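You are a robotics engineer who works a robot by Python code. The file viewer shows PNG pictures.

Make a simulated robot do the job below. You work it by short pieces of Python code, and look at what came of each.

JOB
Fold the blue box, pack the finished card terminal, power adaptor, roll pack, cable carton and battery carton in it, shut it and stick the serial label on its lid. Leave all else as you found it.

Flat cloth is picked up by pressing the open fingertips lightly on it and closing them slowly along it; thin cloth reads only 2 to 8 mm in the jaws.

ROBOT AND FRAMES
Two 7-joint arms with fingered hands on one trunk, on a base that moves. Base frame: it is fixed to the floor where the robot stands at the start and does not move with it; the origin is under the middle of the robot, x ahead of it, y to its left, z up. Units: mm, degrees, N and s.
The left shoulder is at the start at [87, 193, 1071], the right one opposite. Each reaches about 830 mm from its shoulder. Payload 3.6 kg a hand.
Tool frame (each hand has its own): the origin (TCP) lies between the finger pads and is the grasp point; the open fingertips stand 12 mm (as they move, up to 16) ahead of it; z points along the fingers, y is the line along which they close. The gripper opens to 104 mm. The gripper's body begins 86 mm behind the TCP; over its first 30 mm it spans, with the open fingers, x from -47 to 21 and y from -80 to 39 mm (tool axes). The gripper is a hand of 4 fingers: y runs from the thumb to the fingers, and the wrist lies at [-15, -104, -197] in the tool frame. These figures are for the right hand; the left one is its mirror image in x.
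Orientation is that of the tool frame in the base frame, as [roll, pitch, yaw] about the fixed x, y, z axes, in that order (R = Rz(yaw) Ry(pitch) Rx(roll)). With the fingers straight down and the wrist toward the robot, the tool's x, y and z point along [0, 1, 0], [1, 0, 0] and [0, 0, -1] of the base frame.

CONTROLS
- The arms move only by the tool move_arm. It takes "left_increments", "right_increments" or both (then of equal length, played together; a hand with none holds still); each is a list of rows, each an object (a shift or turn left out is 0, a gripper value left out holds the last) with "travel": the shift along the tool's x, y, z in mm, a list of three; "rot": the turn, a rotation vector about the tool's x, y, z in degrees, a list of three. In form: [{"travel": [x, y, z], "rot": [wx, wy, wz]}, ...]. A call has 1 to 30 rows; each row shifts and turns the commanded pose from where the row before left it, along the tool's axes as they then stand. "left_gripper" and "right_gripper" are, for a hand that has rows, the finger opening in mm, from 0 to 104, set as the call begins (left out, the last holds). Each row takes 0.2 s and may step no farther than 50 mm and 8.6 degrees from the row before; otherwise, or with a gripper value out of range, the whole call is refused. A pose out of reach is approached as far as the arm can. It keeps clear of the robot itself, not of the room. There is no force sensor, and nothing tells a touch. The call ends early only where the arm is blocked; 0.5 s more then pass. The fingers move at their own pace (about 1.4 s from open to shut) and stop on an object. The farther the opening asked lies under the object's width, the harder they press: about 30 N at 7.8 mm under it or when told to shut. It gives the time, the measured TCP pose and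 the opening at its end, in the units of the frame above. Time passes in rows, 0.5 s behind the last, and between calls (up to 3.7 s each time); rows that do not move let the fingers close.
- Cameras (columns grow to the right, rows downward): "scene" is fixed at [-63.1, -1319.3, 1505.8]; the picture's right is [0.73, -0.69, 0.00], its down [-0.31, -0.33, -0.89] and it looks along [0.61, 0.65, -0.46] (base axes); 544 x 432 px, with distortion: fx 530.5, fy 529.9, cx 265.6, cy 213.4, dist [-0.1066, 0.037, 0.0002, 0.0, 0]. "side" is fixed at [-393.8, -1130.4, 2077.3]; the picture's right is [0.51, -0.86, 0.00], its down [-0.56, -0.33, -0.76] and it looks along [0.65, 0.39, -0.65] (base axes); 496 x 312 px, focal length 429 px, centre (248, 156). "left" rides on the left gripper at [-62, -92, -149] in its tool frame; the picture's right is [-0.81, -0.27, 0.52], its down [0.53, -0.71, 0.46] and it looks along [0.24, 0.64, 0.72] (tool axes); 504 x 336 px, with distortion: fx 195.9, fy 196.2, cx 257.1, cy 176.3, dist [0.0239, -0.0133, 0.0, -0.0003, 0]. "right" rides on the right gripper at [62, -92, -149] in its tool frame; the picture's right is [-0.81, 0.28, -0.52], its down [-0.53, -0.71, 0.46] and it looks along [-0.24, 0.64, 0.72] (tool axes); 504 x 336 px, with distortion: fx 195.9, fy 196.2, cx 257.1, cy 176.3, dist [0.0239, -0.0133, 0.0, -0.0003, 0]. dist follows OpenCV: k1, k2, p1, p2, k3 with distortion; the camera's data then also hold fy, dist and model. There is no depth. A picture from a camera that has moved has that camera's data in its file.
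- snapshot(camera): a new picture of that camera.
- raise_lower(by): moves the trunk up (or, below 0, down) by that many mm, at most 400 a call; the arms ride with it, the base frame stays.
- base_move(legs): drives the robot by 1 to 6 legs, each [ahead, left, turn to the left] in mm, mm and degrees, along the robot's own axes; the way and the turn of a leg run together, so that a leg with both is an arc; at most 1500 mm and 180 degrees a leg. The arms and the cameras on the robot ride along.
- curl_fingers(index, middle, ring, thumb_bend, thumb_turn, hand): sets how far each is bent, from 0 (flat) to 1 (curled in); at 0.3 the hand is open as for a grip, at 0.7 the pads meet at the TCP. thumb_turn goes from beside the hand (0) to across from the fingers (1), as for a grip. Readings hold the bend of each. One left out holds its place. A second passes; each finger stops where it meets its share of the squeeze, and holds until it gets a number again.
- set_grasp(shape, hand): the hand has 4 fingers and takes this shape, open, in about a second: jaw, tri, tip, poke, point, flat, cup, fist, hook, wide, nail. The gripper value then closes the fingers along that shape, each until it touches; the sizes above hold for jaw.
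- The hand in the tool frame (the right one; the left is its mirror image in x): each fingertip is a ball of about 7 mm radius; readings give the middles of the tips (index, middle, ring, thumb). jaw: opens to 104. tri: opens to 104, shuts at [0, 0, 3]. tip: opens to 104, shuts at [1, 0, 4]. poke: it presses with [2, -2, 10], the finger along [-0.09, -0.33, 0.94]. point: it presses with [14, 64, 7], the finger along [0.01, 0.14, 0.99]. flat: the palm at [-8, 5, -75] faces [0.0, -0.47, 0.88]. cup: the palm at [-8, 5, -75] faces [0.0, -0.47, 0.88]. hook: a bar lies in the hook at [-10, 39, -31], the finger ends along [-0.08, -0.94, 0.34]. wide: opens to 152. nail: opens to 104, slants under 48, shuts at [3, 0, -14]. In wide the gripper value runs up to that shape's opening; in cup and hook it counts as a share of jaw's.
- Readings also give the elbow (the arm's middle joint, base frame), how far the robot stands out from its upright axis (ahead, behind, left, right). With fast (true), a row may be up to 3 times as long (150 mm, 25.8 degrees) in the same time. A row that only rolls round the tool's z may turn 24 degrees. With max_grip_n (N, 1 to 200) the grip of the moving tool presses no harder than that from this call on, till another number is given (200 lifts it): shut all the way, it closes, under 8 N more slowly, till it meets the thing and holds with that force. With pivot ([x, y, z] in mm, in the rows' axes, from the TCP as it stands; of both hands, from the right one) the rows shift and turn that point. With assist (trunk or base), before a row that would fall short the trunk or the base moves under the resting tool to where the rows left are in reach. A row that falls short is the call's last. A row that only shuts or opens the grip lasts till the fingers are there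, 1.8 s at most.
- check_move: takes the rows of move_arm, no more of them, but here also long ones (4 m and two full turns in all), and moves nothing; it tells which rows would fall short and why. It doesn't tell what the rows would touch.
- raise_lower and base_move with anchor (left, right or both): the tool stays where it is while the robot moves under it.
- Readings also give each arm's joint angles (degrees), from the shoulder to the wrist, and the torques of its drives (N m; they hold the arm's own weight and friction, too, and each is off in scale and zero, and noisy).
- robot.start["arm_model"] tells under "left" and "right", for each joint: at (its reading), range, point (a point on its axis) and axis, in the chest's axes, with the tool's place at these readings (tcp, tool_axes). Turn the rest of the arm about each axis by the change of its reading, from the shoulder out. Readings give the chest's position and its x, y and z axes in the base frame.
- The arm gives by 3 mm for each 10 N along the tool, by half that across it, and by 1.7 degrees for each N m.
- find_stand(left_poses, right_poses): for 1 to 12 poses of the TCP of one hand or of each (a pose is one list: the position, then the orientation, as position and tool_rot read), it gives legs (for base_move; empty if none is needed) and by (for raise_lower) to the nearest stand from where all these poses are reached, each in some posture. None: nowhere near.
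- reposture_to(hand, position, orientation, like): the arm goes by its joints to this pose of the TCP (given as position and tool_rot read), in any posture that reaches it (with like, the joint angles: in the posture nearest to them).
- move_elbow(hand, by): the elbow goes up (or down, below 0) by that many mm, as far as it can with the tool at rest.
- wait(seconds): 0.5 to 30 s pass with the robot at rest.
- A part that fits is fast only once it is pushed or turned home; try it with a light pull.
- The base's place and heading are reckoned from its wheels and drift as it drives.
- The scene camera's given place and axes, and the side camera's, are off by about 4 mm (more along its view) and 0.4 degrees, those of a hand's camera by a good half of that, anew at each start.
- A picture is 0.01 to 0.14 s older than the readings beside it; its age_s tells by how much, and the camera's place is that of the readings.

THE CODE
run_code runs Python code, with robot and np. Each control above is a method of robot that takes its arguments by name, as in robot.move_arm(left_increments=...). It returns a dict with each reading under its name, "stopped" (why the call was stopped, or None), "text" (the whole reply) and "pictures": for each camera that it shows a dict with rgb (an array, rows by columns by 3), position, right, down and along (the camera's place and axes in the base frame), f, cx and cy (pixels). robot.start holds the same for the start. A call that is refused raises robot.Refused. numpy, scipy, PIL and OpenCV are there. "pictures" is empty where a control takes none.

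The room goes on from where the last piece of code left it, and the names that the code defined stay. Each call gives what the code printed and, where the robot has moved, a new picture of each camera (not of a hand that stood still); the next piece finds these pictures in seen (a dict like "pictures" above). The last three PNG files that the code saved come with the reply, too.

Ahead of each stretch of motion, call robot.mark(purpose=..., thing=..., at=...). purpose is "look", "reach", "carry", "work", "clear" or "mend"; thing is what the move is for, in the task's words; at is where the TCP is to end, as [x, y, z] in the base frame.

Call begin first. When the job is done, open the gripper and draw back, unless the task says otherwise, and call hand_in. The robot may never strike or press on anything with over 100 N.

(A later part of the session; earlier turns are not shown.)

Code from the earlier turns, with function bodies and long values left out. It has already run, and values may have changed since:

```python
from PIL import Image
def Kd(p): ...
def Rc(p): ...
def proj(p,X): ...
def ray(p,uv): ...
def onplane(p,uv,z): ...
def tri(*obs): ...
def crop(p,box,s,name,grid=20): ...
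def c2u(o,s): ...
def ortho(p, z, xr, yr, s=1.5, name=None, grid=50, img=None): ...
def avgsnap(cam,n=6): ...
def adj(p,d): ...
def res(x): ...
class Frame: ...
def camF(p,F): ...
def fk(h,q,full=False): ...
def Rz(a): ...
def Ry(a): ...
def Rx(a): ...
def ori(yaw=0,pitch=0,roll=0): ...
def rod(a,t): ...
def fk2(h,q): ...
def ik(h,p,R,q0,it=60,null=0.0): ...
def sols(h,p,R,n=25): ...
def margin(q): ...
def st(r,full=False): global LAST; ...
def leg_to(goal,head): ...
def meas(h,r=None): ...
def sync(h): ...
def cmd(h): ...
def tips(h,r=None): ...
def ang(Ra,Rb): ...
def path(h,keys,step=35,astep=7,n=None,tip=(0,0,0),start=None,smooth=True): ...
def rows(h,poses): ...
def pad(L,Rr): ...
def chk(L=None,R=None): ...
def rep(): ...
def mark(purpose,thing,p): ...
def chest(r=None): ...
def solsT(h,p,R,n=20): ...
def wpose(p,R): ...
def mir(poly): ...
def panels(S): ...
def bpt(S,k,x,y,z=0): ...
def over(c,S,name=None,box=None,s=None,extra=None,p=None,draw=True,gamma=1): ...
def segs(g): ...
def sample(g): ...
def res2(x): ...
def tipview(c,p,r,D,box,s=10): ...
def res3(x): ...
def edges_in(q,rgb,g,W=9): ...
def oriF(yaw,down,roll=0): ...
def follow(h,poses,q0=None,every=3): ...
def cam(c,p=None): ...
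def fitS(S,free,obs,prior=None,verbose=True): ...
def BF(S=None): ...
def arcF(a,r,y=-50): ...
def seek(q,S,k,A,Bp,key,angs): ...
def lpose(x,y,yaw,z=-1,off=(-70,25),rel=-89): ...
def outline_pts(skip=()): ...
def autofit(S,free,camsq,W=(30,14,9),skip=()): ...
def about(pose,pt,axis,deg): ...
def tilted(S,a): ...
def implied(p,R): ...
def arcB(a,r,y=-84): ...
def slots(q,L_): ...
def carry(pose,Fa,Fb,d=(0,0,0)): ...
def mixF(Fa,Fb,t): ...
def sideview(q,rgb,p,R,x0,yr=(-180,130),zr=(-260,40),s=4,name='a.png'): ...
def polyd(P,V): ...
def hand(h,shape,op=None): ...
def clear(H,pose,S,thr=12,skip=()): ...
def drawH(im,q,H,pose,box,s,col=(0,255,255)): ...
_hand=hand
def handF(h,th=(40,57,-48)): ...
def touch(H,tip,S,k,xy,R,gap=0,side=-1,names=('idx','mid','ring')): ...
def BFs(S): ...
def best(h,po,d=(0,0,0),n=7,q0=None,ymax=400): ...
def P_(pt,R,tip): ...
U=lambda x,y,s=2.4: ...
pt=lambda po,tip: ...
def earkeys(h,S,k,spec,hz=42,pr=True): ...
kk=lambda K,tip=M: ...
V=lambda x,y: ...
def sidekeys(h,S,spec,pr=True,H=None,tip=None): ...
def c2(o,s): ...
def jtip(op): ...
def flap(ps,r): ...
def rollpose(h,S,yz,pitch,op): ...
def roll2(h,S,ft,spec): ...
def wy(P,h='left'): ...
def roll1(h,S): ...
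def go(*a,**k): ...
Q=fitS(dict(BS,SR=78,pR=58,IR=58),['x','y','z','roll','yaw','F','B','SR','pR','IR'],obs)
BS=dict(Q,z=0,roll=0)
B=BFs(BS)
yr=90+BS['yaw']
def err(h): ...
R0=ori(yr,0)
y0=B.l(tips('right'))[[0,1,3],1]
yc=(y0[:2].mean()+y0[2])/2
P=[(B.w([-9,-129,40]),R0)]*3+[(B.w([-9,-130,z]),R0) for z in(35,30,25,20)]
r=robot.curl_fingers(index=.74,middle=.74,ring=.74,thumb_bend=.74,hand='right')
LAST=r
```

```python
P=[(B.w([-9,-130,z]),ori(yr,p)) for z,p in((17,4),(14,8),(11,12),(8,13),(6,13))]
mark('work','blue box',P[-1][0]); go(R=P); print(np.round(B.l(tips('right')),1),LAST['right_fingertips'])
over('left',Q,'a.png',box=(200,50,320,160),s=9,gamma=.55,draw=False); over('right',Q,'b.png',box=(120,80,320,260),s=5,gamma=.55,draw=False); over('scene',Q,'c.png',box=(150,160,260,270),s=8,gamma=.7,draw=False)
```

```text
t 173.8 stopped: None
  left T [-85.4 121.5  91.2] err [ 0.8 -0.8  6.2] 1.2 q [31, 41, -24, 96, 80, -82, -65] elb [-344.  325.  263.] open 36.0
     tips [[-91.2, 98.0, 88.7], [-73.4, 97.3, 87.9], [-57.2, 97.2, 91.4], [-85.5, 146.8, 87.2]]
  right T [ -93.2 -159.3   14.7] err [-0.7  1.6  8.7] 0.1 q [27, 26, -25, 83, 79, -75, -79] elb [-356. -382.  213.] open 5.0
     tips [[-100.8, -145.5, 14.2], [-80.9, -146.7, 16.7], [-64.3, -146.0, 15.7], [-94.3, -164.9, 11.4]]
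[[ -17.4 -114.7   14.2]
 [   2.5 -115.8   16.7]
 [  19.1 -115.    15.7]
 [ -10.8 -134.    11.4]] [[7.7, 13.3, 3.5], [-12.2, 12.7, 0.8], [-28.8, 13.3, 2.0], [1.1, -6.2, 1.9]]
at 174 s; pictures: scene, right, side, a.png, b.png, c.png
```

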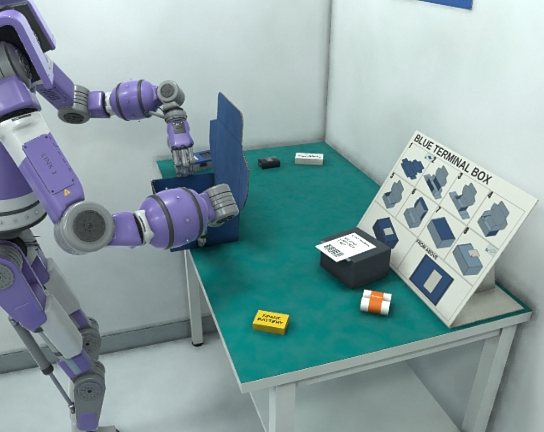

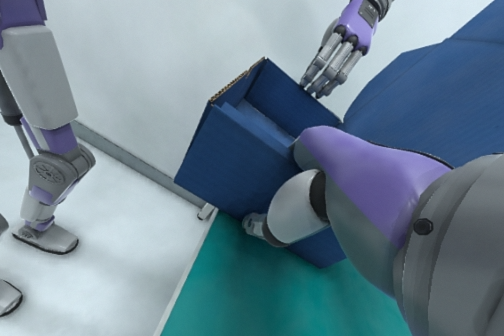

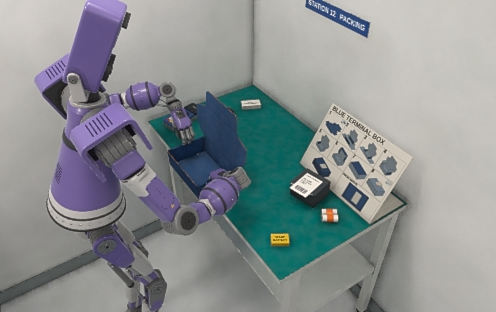

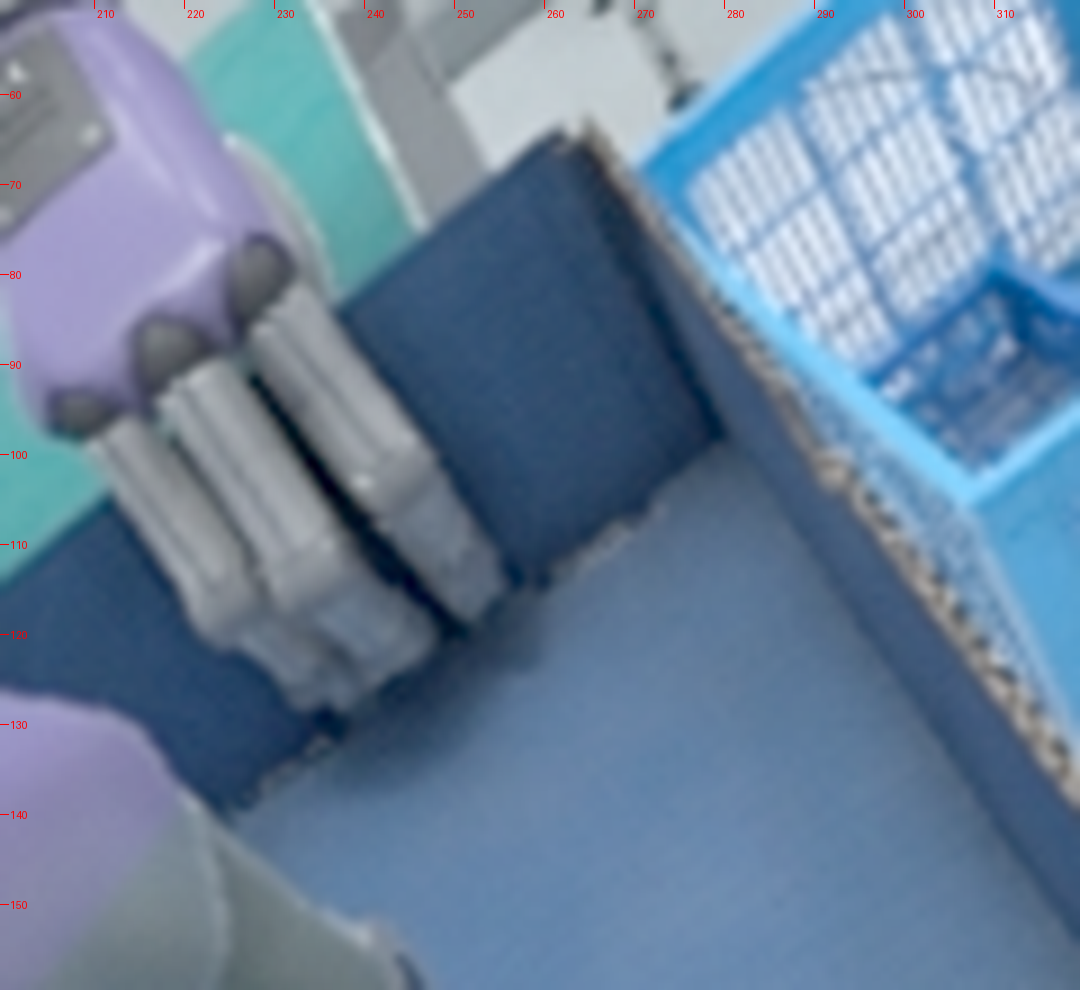

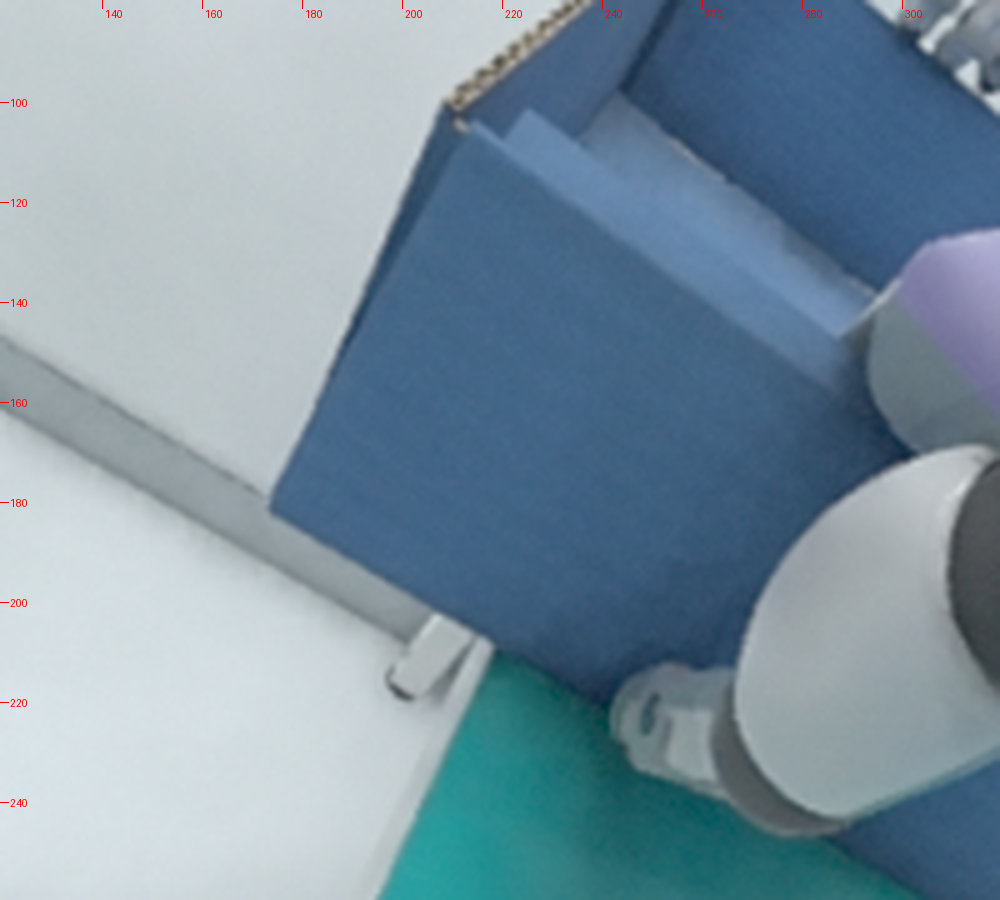

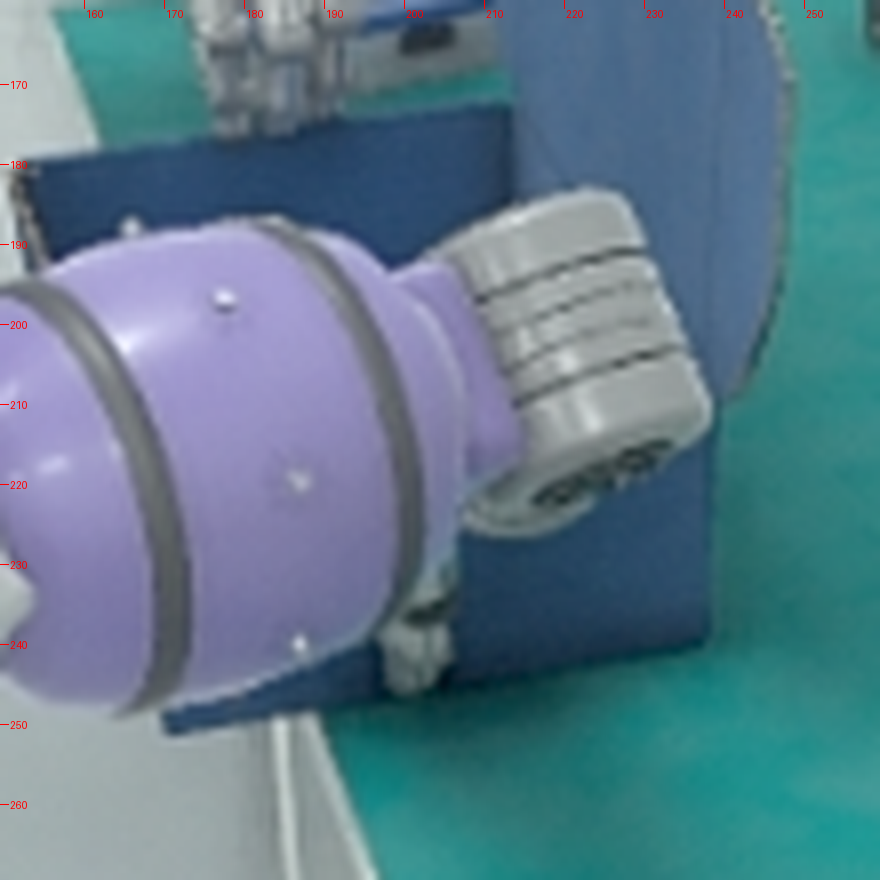

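```python
P=[(B.w([-9,-128,7]),ori(yr,13))]*2+[(B.w([-9,-125,15]),ori(yr,10)),(B.w([-9,-124,24]),ori(yr,5))]
mark('clear','blue box',P[-1][0]); go(R=P,rg=32); print(np.round(B.l(tips('right')),1),LAST['right_fingertips'])
over('left',Q,'a.png',box=(200,50,320,160),s=9,gamma=.55,draw=False); over('right',Q,'b.png',box=(120,80,320,260),s=5,gamma=.55,draw=False)
```

```text
t 175.1 stopped: None
  left T [-84.2 122.1  92. ] err [ 2.  -0.2  7. ] 1.1 q [31, 41, -24, 97, 80, -82, -65] elb [-344.  325.  263.] open 34.4
     tips [[-90.4, 96.9, 89.1], [-73.2, 97.5, 88.5], [-56.0, 97.8, 92.2], [-84.4, 147.4, 88.0]]
  right T [ -93.5 -155.3   24.1] err [-1.1 -0.4  0.1] 0.2 q [29, 27, -29, 89, 71, -76, -69] elb [-347. -384.  219.] open 41.2
     tips [[-99.1, -125.1, 22.3], [-82.7, -124.9, 23.0], [-65.8, -130.7, 26.0], [-93.3, -180.6, 18.5]]
[[ -15.8  -94.3   22.3]
 [   0.6  -94.    23. ]
 [  17.5  -99.7   26. ]
 [  -9.7 -149.7   18.5]] [[5.7, 29.8, 4.5], [-10.7, 30.2, 3.8], [-27.6, 24.8, 0.3], [-0.4, -25.7, 3.2]]
at 176 s; pictures: scene, right, side, a.png, b.png
```

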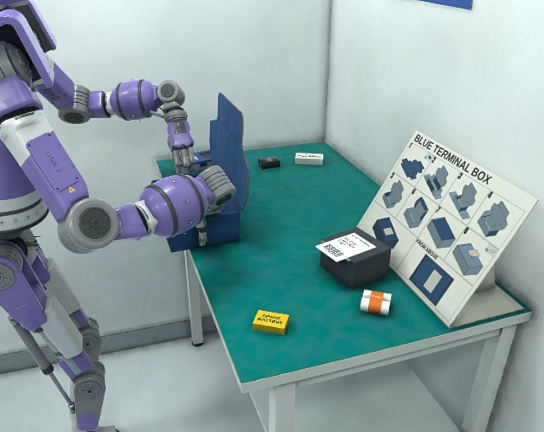

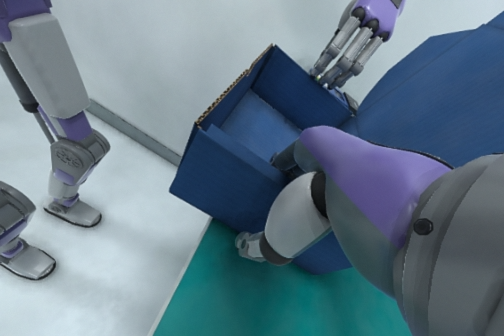

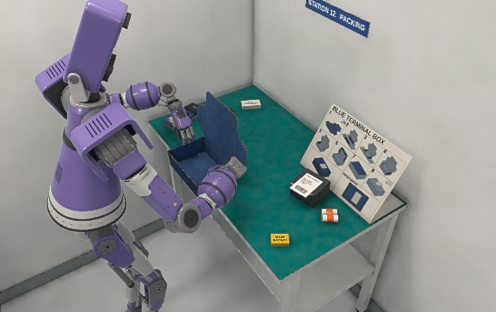

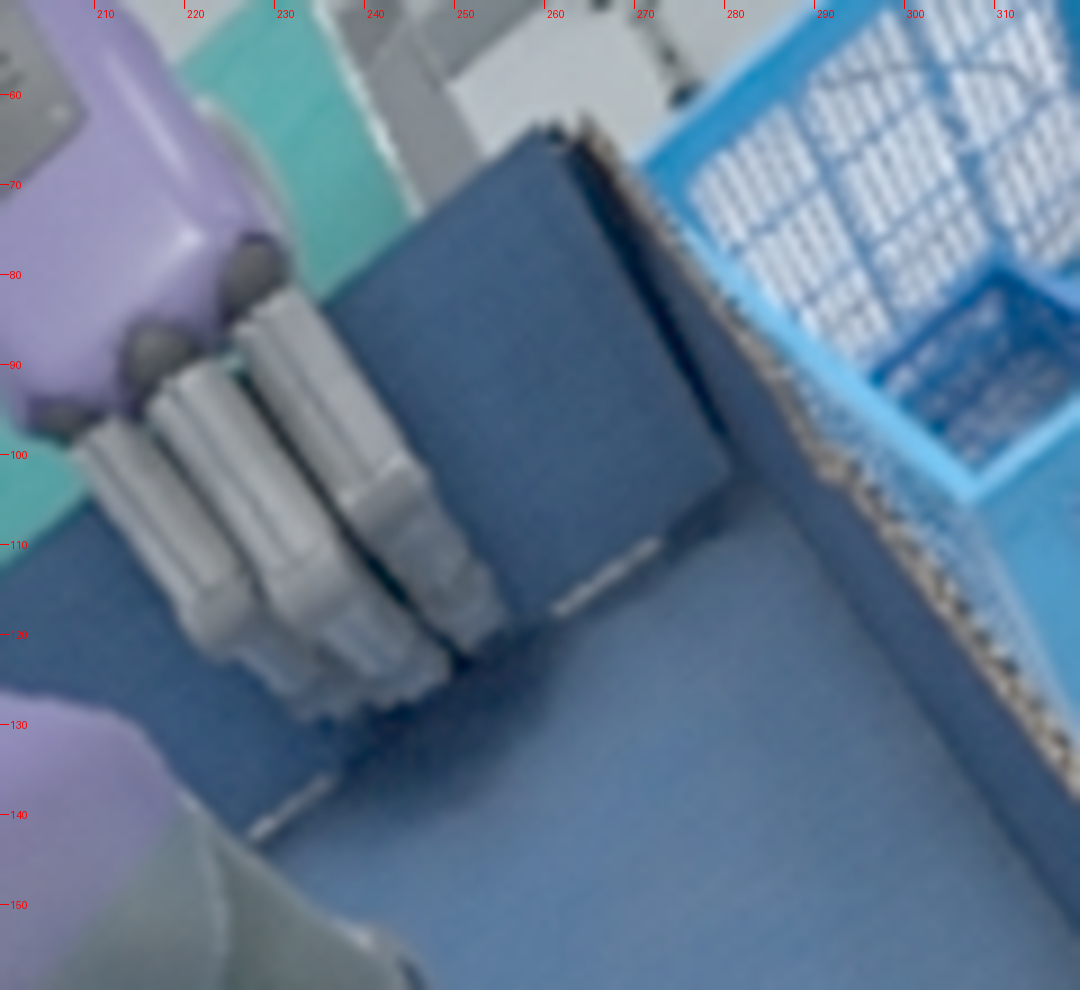

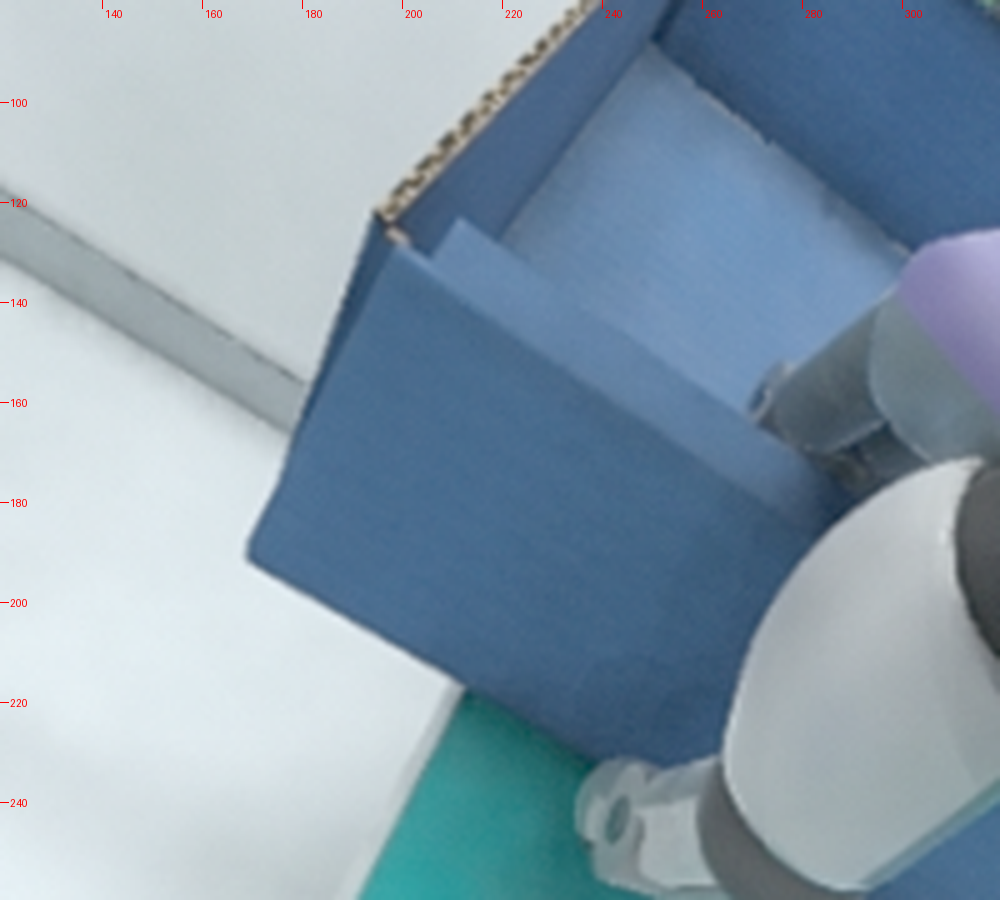

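```python
qL=cam('left'); qR=cam('right'); b=c2((120,80),5); a=c2((200,50),9)
def spine(c,box,name):
    over(c,None,name,box=box,s=14,gamma=.55)
obs=[(qR,'F',(-167,-130.5),b(386,216)),(qR,'base',(-88,-134),b(250,555)),(qR,'base',(-86.5,125),b(655,42)),(qL,'F',(-167,-130.5),a(585,130)),(qL,'base',(-88,135),U(848,463))]
over('left',BS,'a.png',s=2.4,gamma=.55); 
Q=fitS(dict(BS,SR=88,pR=70,IR=90),['x','y','yaw'],obs[:4]); over('right',Q,'b.png',box=(140,20,340,220),s=5,gamma=.55); over('left',Q,'a.png',box=(180,40,370,260),s=4.5,gamma=.55)
print(np.round(BFs(Q).l(tips('right')),1),np.round(BFs(Q).l(tips('left')),1))
```

```text
{'yaw': -1.3, 'F': 85.9, 'x': -77.8, 'y': -31.5, 'B': 85.9, 'lid': 0, 'eBR': 90, 'dR': 5, 'eFR': 90, 'SR': 88, 'pR': 70, 'IR': 90, 'dL': 0, 'eBL': 90, 'eFL': 90, 'SL': 90, 'pL': 90, 'IL': 90, 'z': 0, 'roll': 0} res [0.6, -0.3, -0.4, -0.3, -1.0, 1.6, -2.7, -2.5]
[[ -19.1  -94.1   22.3]
 [  -2.7  -93.5   23. ]
 [  14.3  -98.9   26. ]
 [ -12.1 -149.4   18.5]] [[-15.5 128.1  89.1]
 [  1.7 129.   88.5]
 [ 18.8 129.8  92.2]
 [-10.6 178.7  88. ]]
at 176 s; pictures: b.png, a.png
```

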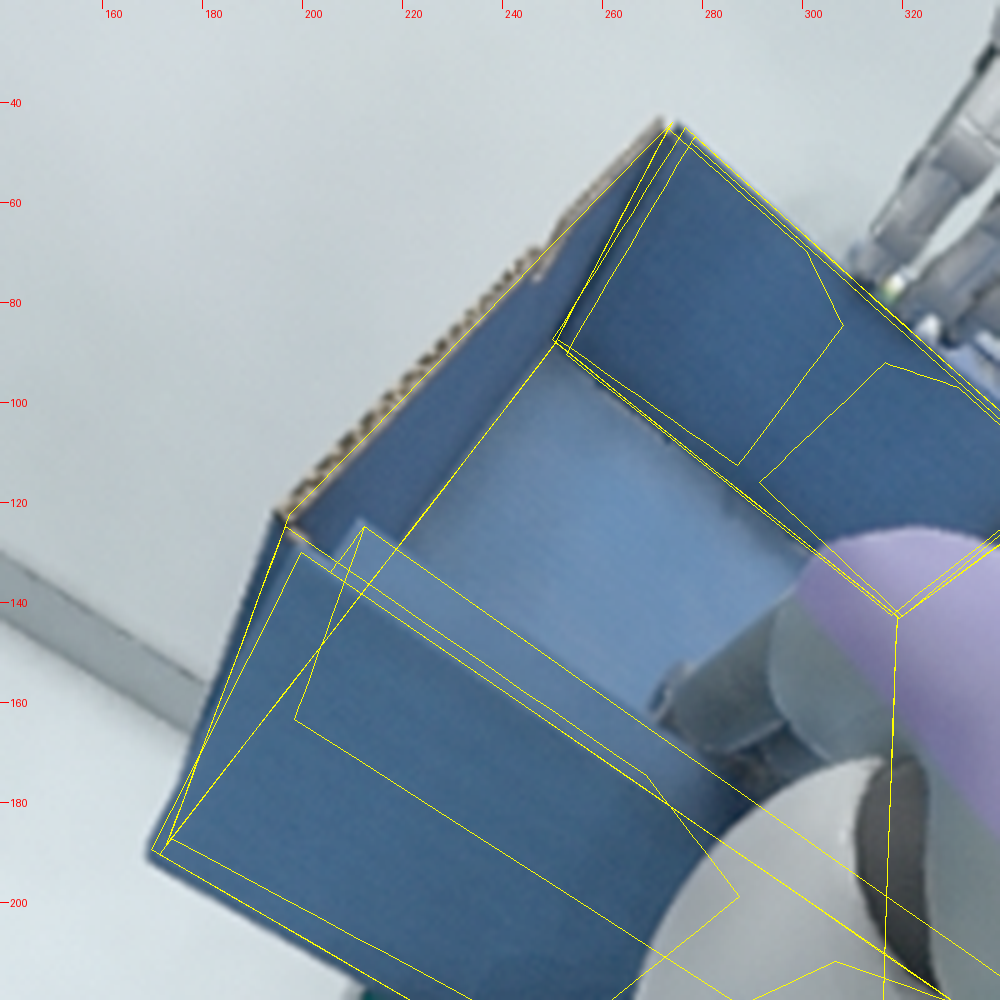

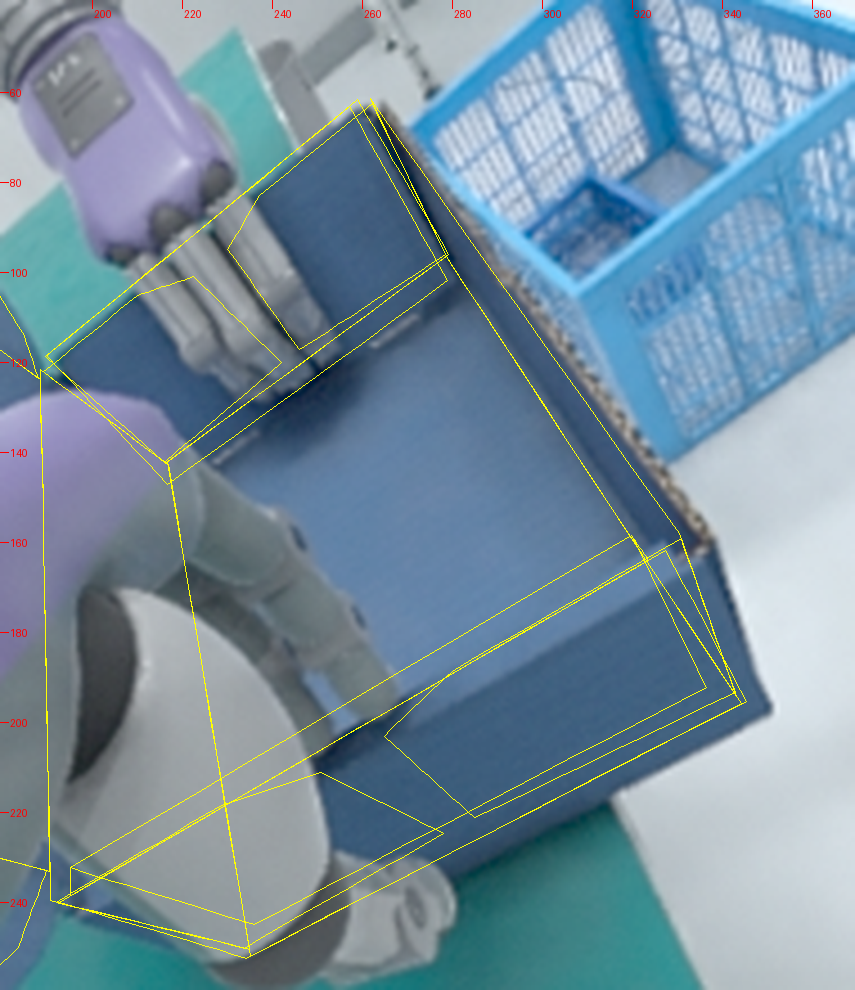

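```python
P=[(B.w([-9,y,z]),ori(yr,p)) for y,z,p in((-128,21,9),(-132,18,13),(-134,13,13),(-134,8.5,13))]
mark('mend','blue box',P[-1][0]); go(R=P,quiet=True); print(np.round(B.l(meas('right')[0]),1),np.round(B.l(tips('right')),1).tolist())
ims=[over('right',None,box=(185,85,265,155),s=7,gamma=.55)]
for f in(.60,.63):
    r=robot.curl_fingers(index=f,middle=f,ring=f-.005,thumb_bend=.72,hand='right'); LAST=r
    print(f,np.round(B.l(meas('right')[0]),1),np.round(B.l(tips('right')),1).tolist(),r['right_opening'],r['right_bend'])
    ims.append(over('right',None,box=(185,85,265,155),s=7,gamma=.55))
im=Image.new('RGB',(560*3,490)); [im.paste(a,(560*i,0)) for i,a in enumerate(ims)]; im.save('b.png')
over('left',Q,'a.png',box=(200,50,320,160),s=9,gamma=.55,draw=False)
```

```text
[  -9.8 -133.2   13. ] [[-16.4, -110.3, 13.9], [1.3, -109.6, 14.6], [16.9, -109.5, 17.8], [-11.4, -155.0, 5.0]]
0.6 [  -8.  -133.7   10.6] [[-15.9, -105.4, 11.8], [3.4, -109.1, 12.0], [18.7, -111.0, 15.0], [-8.6, -137.7, 7.0]] 18.9 [0.54, 0.57, 0.58, 0.74, 1.0]
0.63 [  -7.9 -133.3   11.6] [[-13.4, -118.8, 8.9], [3.3, -118.8, 10.3], [19.1, -118.7, 15.1], [-8.9, -141.0, 6.1]] 8.6 [0.63, 0.65, 0.64, 0.74, 1.0]
at 179 s; pictures: scene, right, side, b.png, a.png
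```

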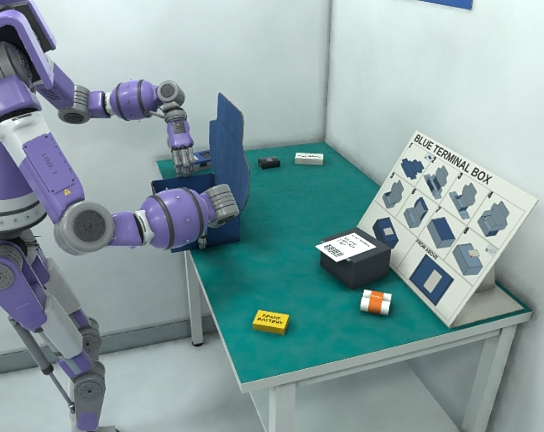

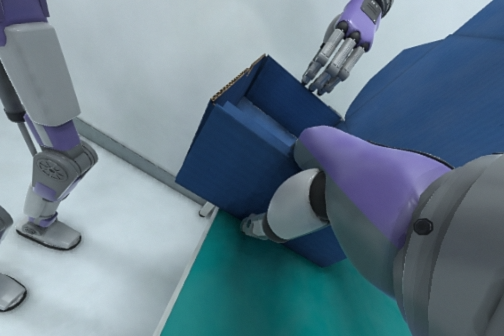

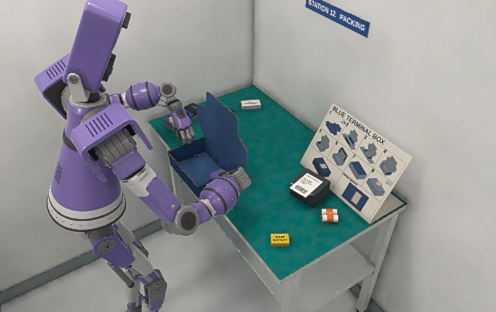

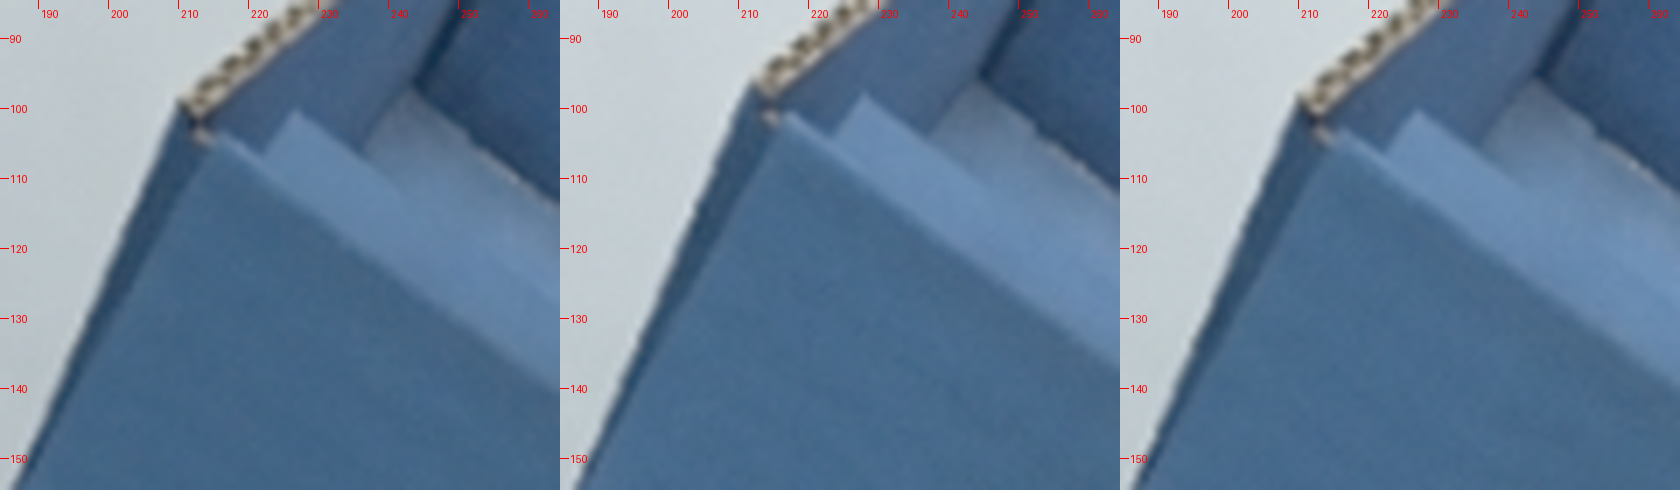

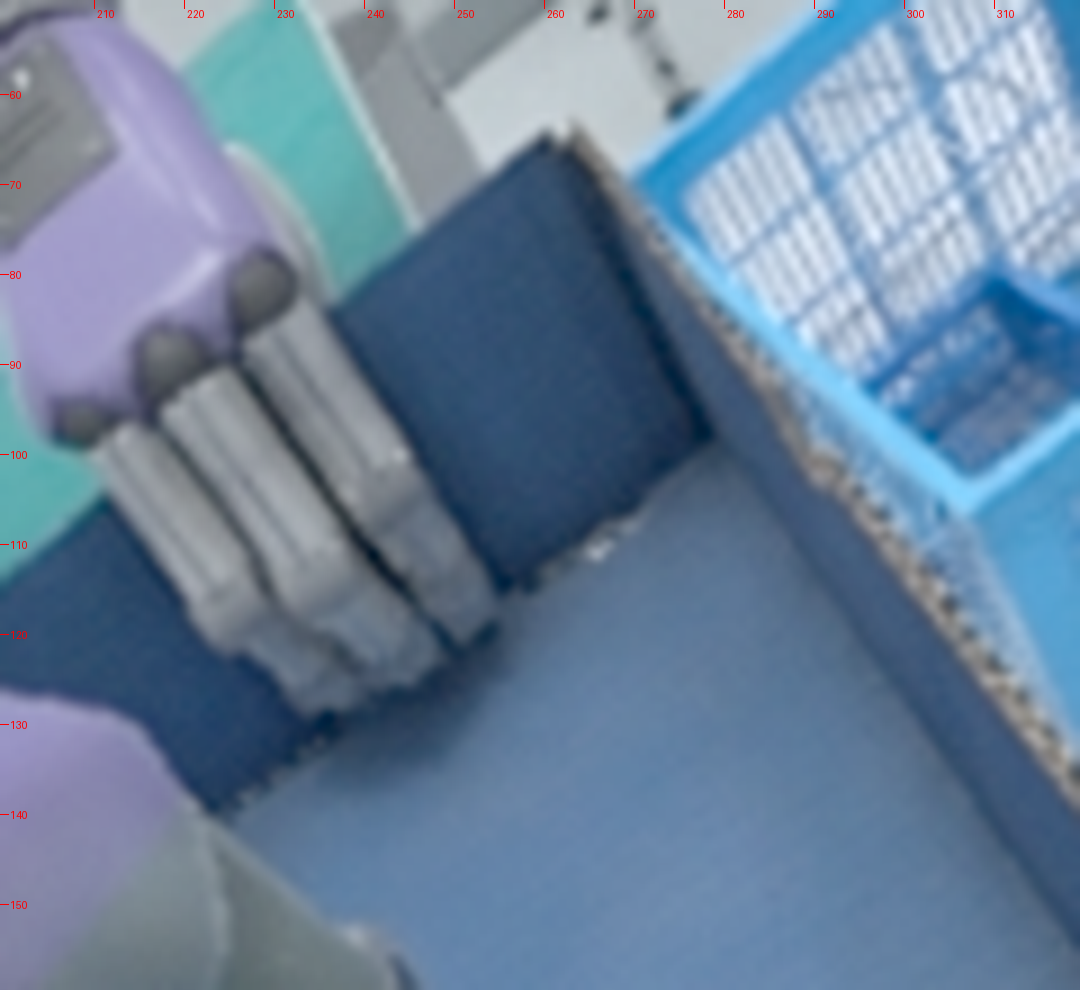

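```python
qL=cam('left'); qR=cam('right')
a=over('right',None,box=(200,85,250,130),s=18,gamma=.55); b=over('left',None,box=(300,140,350,185),s=18,gamma=.55)
im=Image.new('RGB',(1800,810)); im.paste(a,(0,0)); im.paste(b,(900,0)); im.save('a.png')
over('right',None,'b.png',box=(160,40,400,290),s=4,gamma=.55)
```

```text
at 179 s; pictures: a.png, b.png
```

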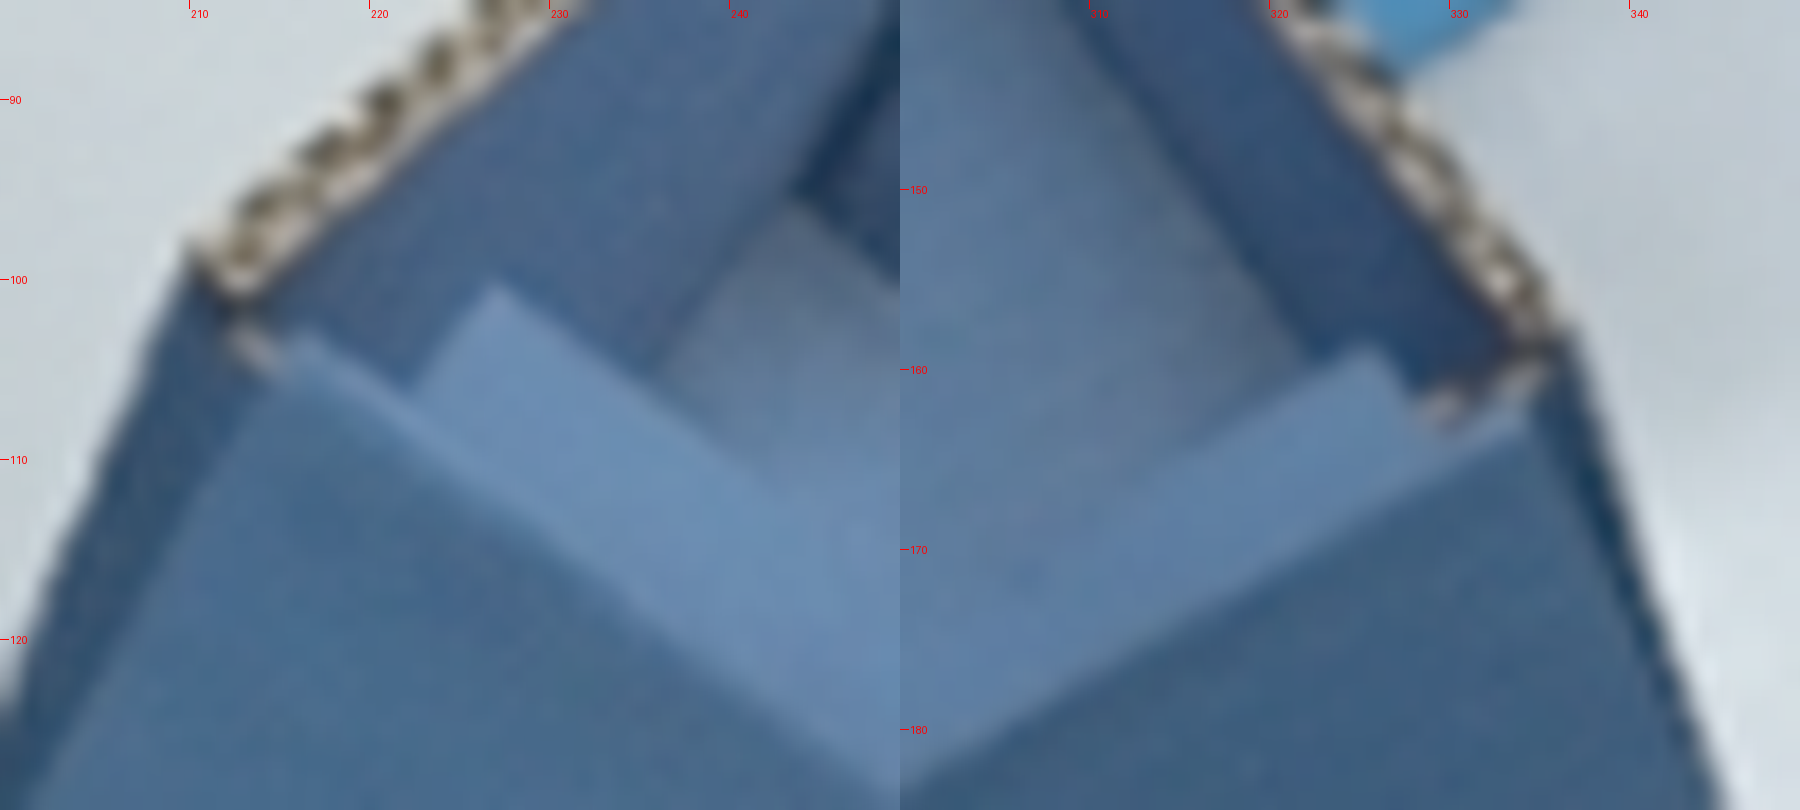

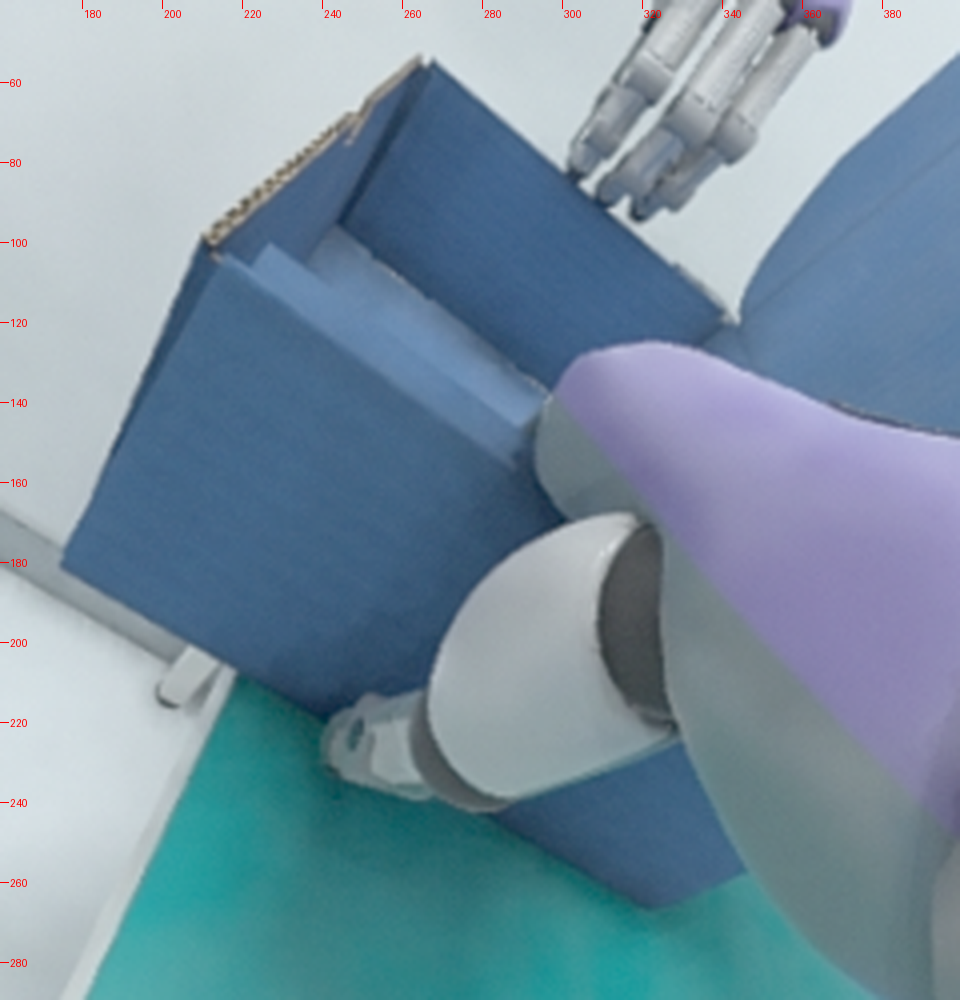

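```python
def onx(q,uv,x,Bf):
    o=Bf.l(q['position']); d=Bf.R.T@ray(q,uv)[0]; return o+d*(x-o[0])/d[0]
a=c2((200,85),18); b=c2((300-50,140),18)
for dx in(-3,0,3):
    print('R',[np.round(onx(qR,a(*uv),x+dx,B),1).tolist() for uv,x in(((412,393),-84),((497,283),-84),((303,328),-88),((285,362),-88),((240,297),-92))])
    print('L',[np.round(onx(qL,b(*uv),x+dx,B),1).tolist() for uv,x in(((1432,430),-84),((1372,342),-84),((1517,400),-88),((1532,425),-88),((1520,335),-92))])
print(np.round(B.l(qR['position'])),np.round(B.l(qL['position'])))
```

```text
R [[-87.0, -76.6, 53.2], [-87.0, -65.8, 56.2], [-91.0, -94.5, 61.1], [-91.0, -94.4, 59.1], [-95.0, -88.1, 57.4]]
L [[-87.0, 73.4, -5.2], [-87.0, 65.4, -1.8], [-91.0, 91.4, 18.3], [-91.0, 92.5, 16.2], [-95.0, 79.7, 8.7]]
R [[-84.0, -109.9, 69.0], [-84.0, -101.1, 71.5], [-88.0, -118.5, 72.6], [-88.0, -118.4, 70.8], [-92.0, -108.9, 67.4]]
L [[-84.0, 99.8, 32.5], [-84.0, 93.0, 35.4], [-88.0, 111.1, 46.7], [-88.0, 112.0, 44.9], [-92.0, 97.8, 34.0]]
R [[-81.0, -143.1, 84.8], [-81.0, -136.4, 86.7], [-85.0, -142.5, 84.0], [-85.0, -142.4, 82.6], [-89.0, -129.8, 77.5]]
L [[-81.0, 126.2, 70.3], [-81.0, 120.7, 72.7], [-85.0, 130.7, 75.1], [-85.0, 131.5, 73.5], [-89.0, 115.9, 59.3]]
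[ -71. -256.  138.] [-67. 247. 242.]
at 179 s; pictures: none, as the robot has not moved
```

```python
def cross(q,uvs,y):
    o=B.l(q['position']); out=[]
    for uv in uvs:
        d=B.R.T@ray(q,uv)[0]; el=np.degrees(np.arctan2(-d[2],abs(d[1]))); D=abs(y-o[1])/np.cos(np.radians(el)); out.append((el,D))
    print([ (round(e,2),round(D*np.radians(out[0][0]-e),2)) for e,D in out], 'z at y',round(o[2]-abs(y-o[1])*np.tan(np.radians(out[0][0])),1))
cross(qR,[a(285,362),a(303,328),a(412,393),a(497,283),a(600,535),a(640,372)],-134)
cross(qL,[b(1532,425),b(1517,400),b(1432,430),b(1372,342),b(1200,605),b(1200,440)],134)
```

```text
[(np.float64(26.13), np.float64(0.0)), (np.float64(25.57), np.float64(1.32)), (np.float64(25.39), np.float64(1.72)), (np.float64(23.35), np.float64(6.42)), (np.float64(25.45), np.float64(1.58)), (np.float64(23.14), np.float64(6.89))] z at y 78.5
[(np.float64(55.7), np.float64(0.0)), (np.float64(55.26), np.float64(1.5)), (np.float64(55.0), np.float64(2.4)), (np.float64(53.39), np.float64(7.61)), (np.float64(55.48), np.float64(0.75)), (np.float64(53.31), np.float64(7.87))] z at y 77.1
at 179 s; pictures: none, as the robot has not moved
```

```python
HL=_hand('left','jaw',104); HR=_hand('right','jaw',10); LM=np.array([11,59,4.])
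def hh(pl,pr,HL_,HR_):
    A=HL_[1]@pl[1].T+pl[0]; C=HR_[1]@pr[1].T+pr[0]; d=np.linalg.norm(A[:,None]-C[None],axis=2)-HL_[2][:,None]-HR_[2][None]; i,j=np.unravel_index(d.argmin(),d.shape); return f"{HL_[0][i]}-{HR_[0][j]} {d[i,j]:.0f}"
Q=dict(BS,SR=90,pR=75,IR=105)
for ywl in(-20,-30):
    RL=ori(ywl,8)
    P=path('left',[(B.w([8,92,118]),ori(-88,2)),(B.w([-45,0,130]),ori((ywl-80)/2,6)),(B.w([-60,-100,118]),RL),(B.w([-54,-127,104]),RL),(B.w([-54,-127,95]),RL)],tip=LM,step=35)
    for po in P[-6:]: print(np.round(B.l(pt(po,LM))),clear(HL,po,Q,8),hh(po,meas('right'),HL,HR))
    chk(L=P); q=follow('left',P,every=5)
```

```text
[-49. -17. 130.] [] idx-idx 87
[-54. -37. 128.] [] idx-idx 71
[-57. -59. 125.] [] idx-idx 56
[-59. -82. 122.] [] idx-idx 44
[ -59. -108.  116.] [] mid-idx 32
[ -54. -127.   95.] ['mid-SR 8@-54,-229', 'mid-pR 3@-54,-224', 'mid-IR 5@-54,-209'] ring-idx 13
check: every row is in reach
    0 [-87. 120. 119.] [32, 43, -24, 100, 82, -84, -61] [-343.  333.  269.] 
    5 [-161.   34.  128.] [12, 42, -24, 133, 50, -68, -11] [-423.  332.  241.] 
    10 [-201.  -97.  118.] [2, 10, -47, 135, -16, -81, 20] [-483.  165.  168.] 
    12 [-197. -148.   91.] [2, 2, -52, 124, -27, -77, 27] [-486.  120.  166.] 
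[-47.  -8. 130.] [] idx-idx 96
[-52. -31. 129.] [] idx-idx 77
[-57. -56. 126.] [] idx-idx 60
[-59. -82. 122.] [] mid-idx 45
[ -59. -110.  115.] [] ring-idx 29
[ -54. -127.   95.] ['mid-SR 8@-54,-229', 'idx-pR 8@-62,-209', 'mid-pR 3@-54,-224', 'mid-IR 5@-54,-209'] ring-idx 10
check: every row is in reach
    0 [-87. 120. 118.] [32, 43, -24, 100, 82, -84, -61] [-343.  333.  269.] 
    5 [-163.   27.  128.] [13, 42, -25, 133, 50, -68, -12] [-420.  329.  239.] 
    10 [-199. -120.  111.] [4, 9, -48, 132, -13, -79, 18] [-472.  159.  167.] 
    11 [-194. -138.   91.] [5, 8, -50, 126, -14, -75, 19] [-470.  150.  166.]
at 179 s; pictures: scene, side
```

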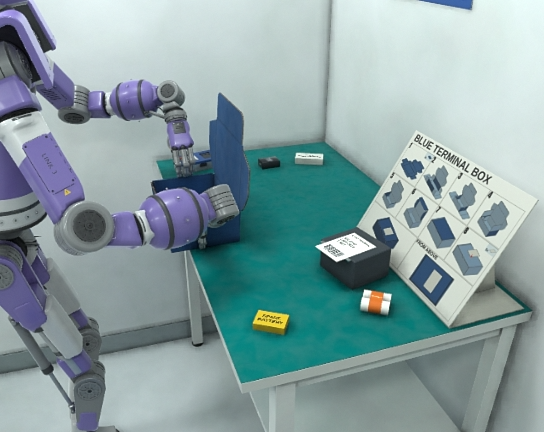

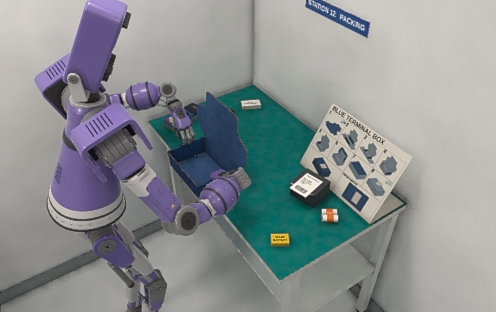

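```python
RL=ori(-26,8)
p,R=cmd('left'); mark('mend','blue box',B.w([-54,-127,97])-RL@LM)
go(L=[(p+[0,0,14],R),(p+[-3,-6,30],R)],quiet=True)
P=path('left',[(B.w([-45,0,130]),ori(-53,6)),(B.w([-60,-100,118]),RL),(B.w([-56,-127,106]),RL),(B.w([-55,-127,98]),RL)],tip=LM,step=35)
go(L=P,lg=104,max_grip_n=200); print(np.round(B.l(tips('left')),1),np.round(B.l(tips('right')),1))
over('right',None,'b.png',box=(160,20,340,200),s=5.5,gamma=.55); over('left',BS,'a.png',s=2.4,gamma=.55,draw=False)
```

```text
t 183.8 stopped: None
  left T [-192.7 -143.7  103.4] err [ 3.6 -2.   9.6] 0.9 q [13, 11, -59, 126, -16, -80, 34] elb [-430.  164.  171.] open 103.7
     tips [[-144.7, -173.4, 108.3], [-135.0, -158.9, 108.3], [-127.5, -144.5, 112.5], [-244.8, -118.5, 92.6]]
  right T [ -92.6 -165.7   12.1] err [-0.1 -0.8  3.6] 0.2 q [27, 27, -25, 82, 80, -75, -80] elb [-355. -383.  217.] open 9.0
     tips [[-97.4, -152.1, 9.4], [-80.9, -153.2, 11.1], [-65.6, -151.2, 15.8], [-92.6, -175.7, 6.4]]
[[ -61.1 -142.9  108.3]
 [ -51.5 -128.3  108.3]
 [ -44.1 -113.8  112.5]
 [-161.5  -88.4   92.6]] [[ -14.  -121.3    9.4]
 [   2.5 -122.3   11.1]
 [  17.8 -120.3   15.8]
 [  -9.  -144.8    6.4]]
at 184 s; pictures: scene, left, side, b.png, a.png
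```

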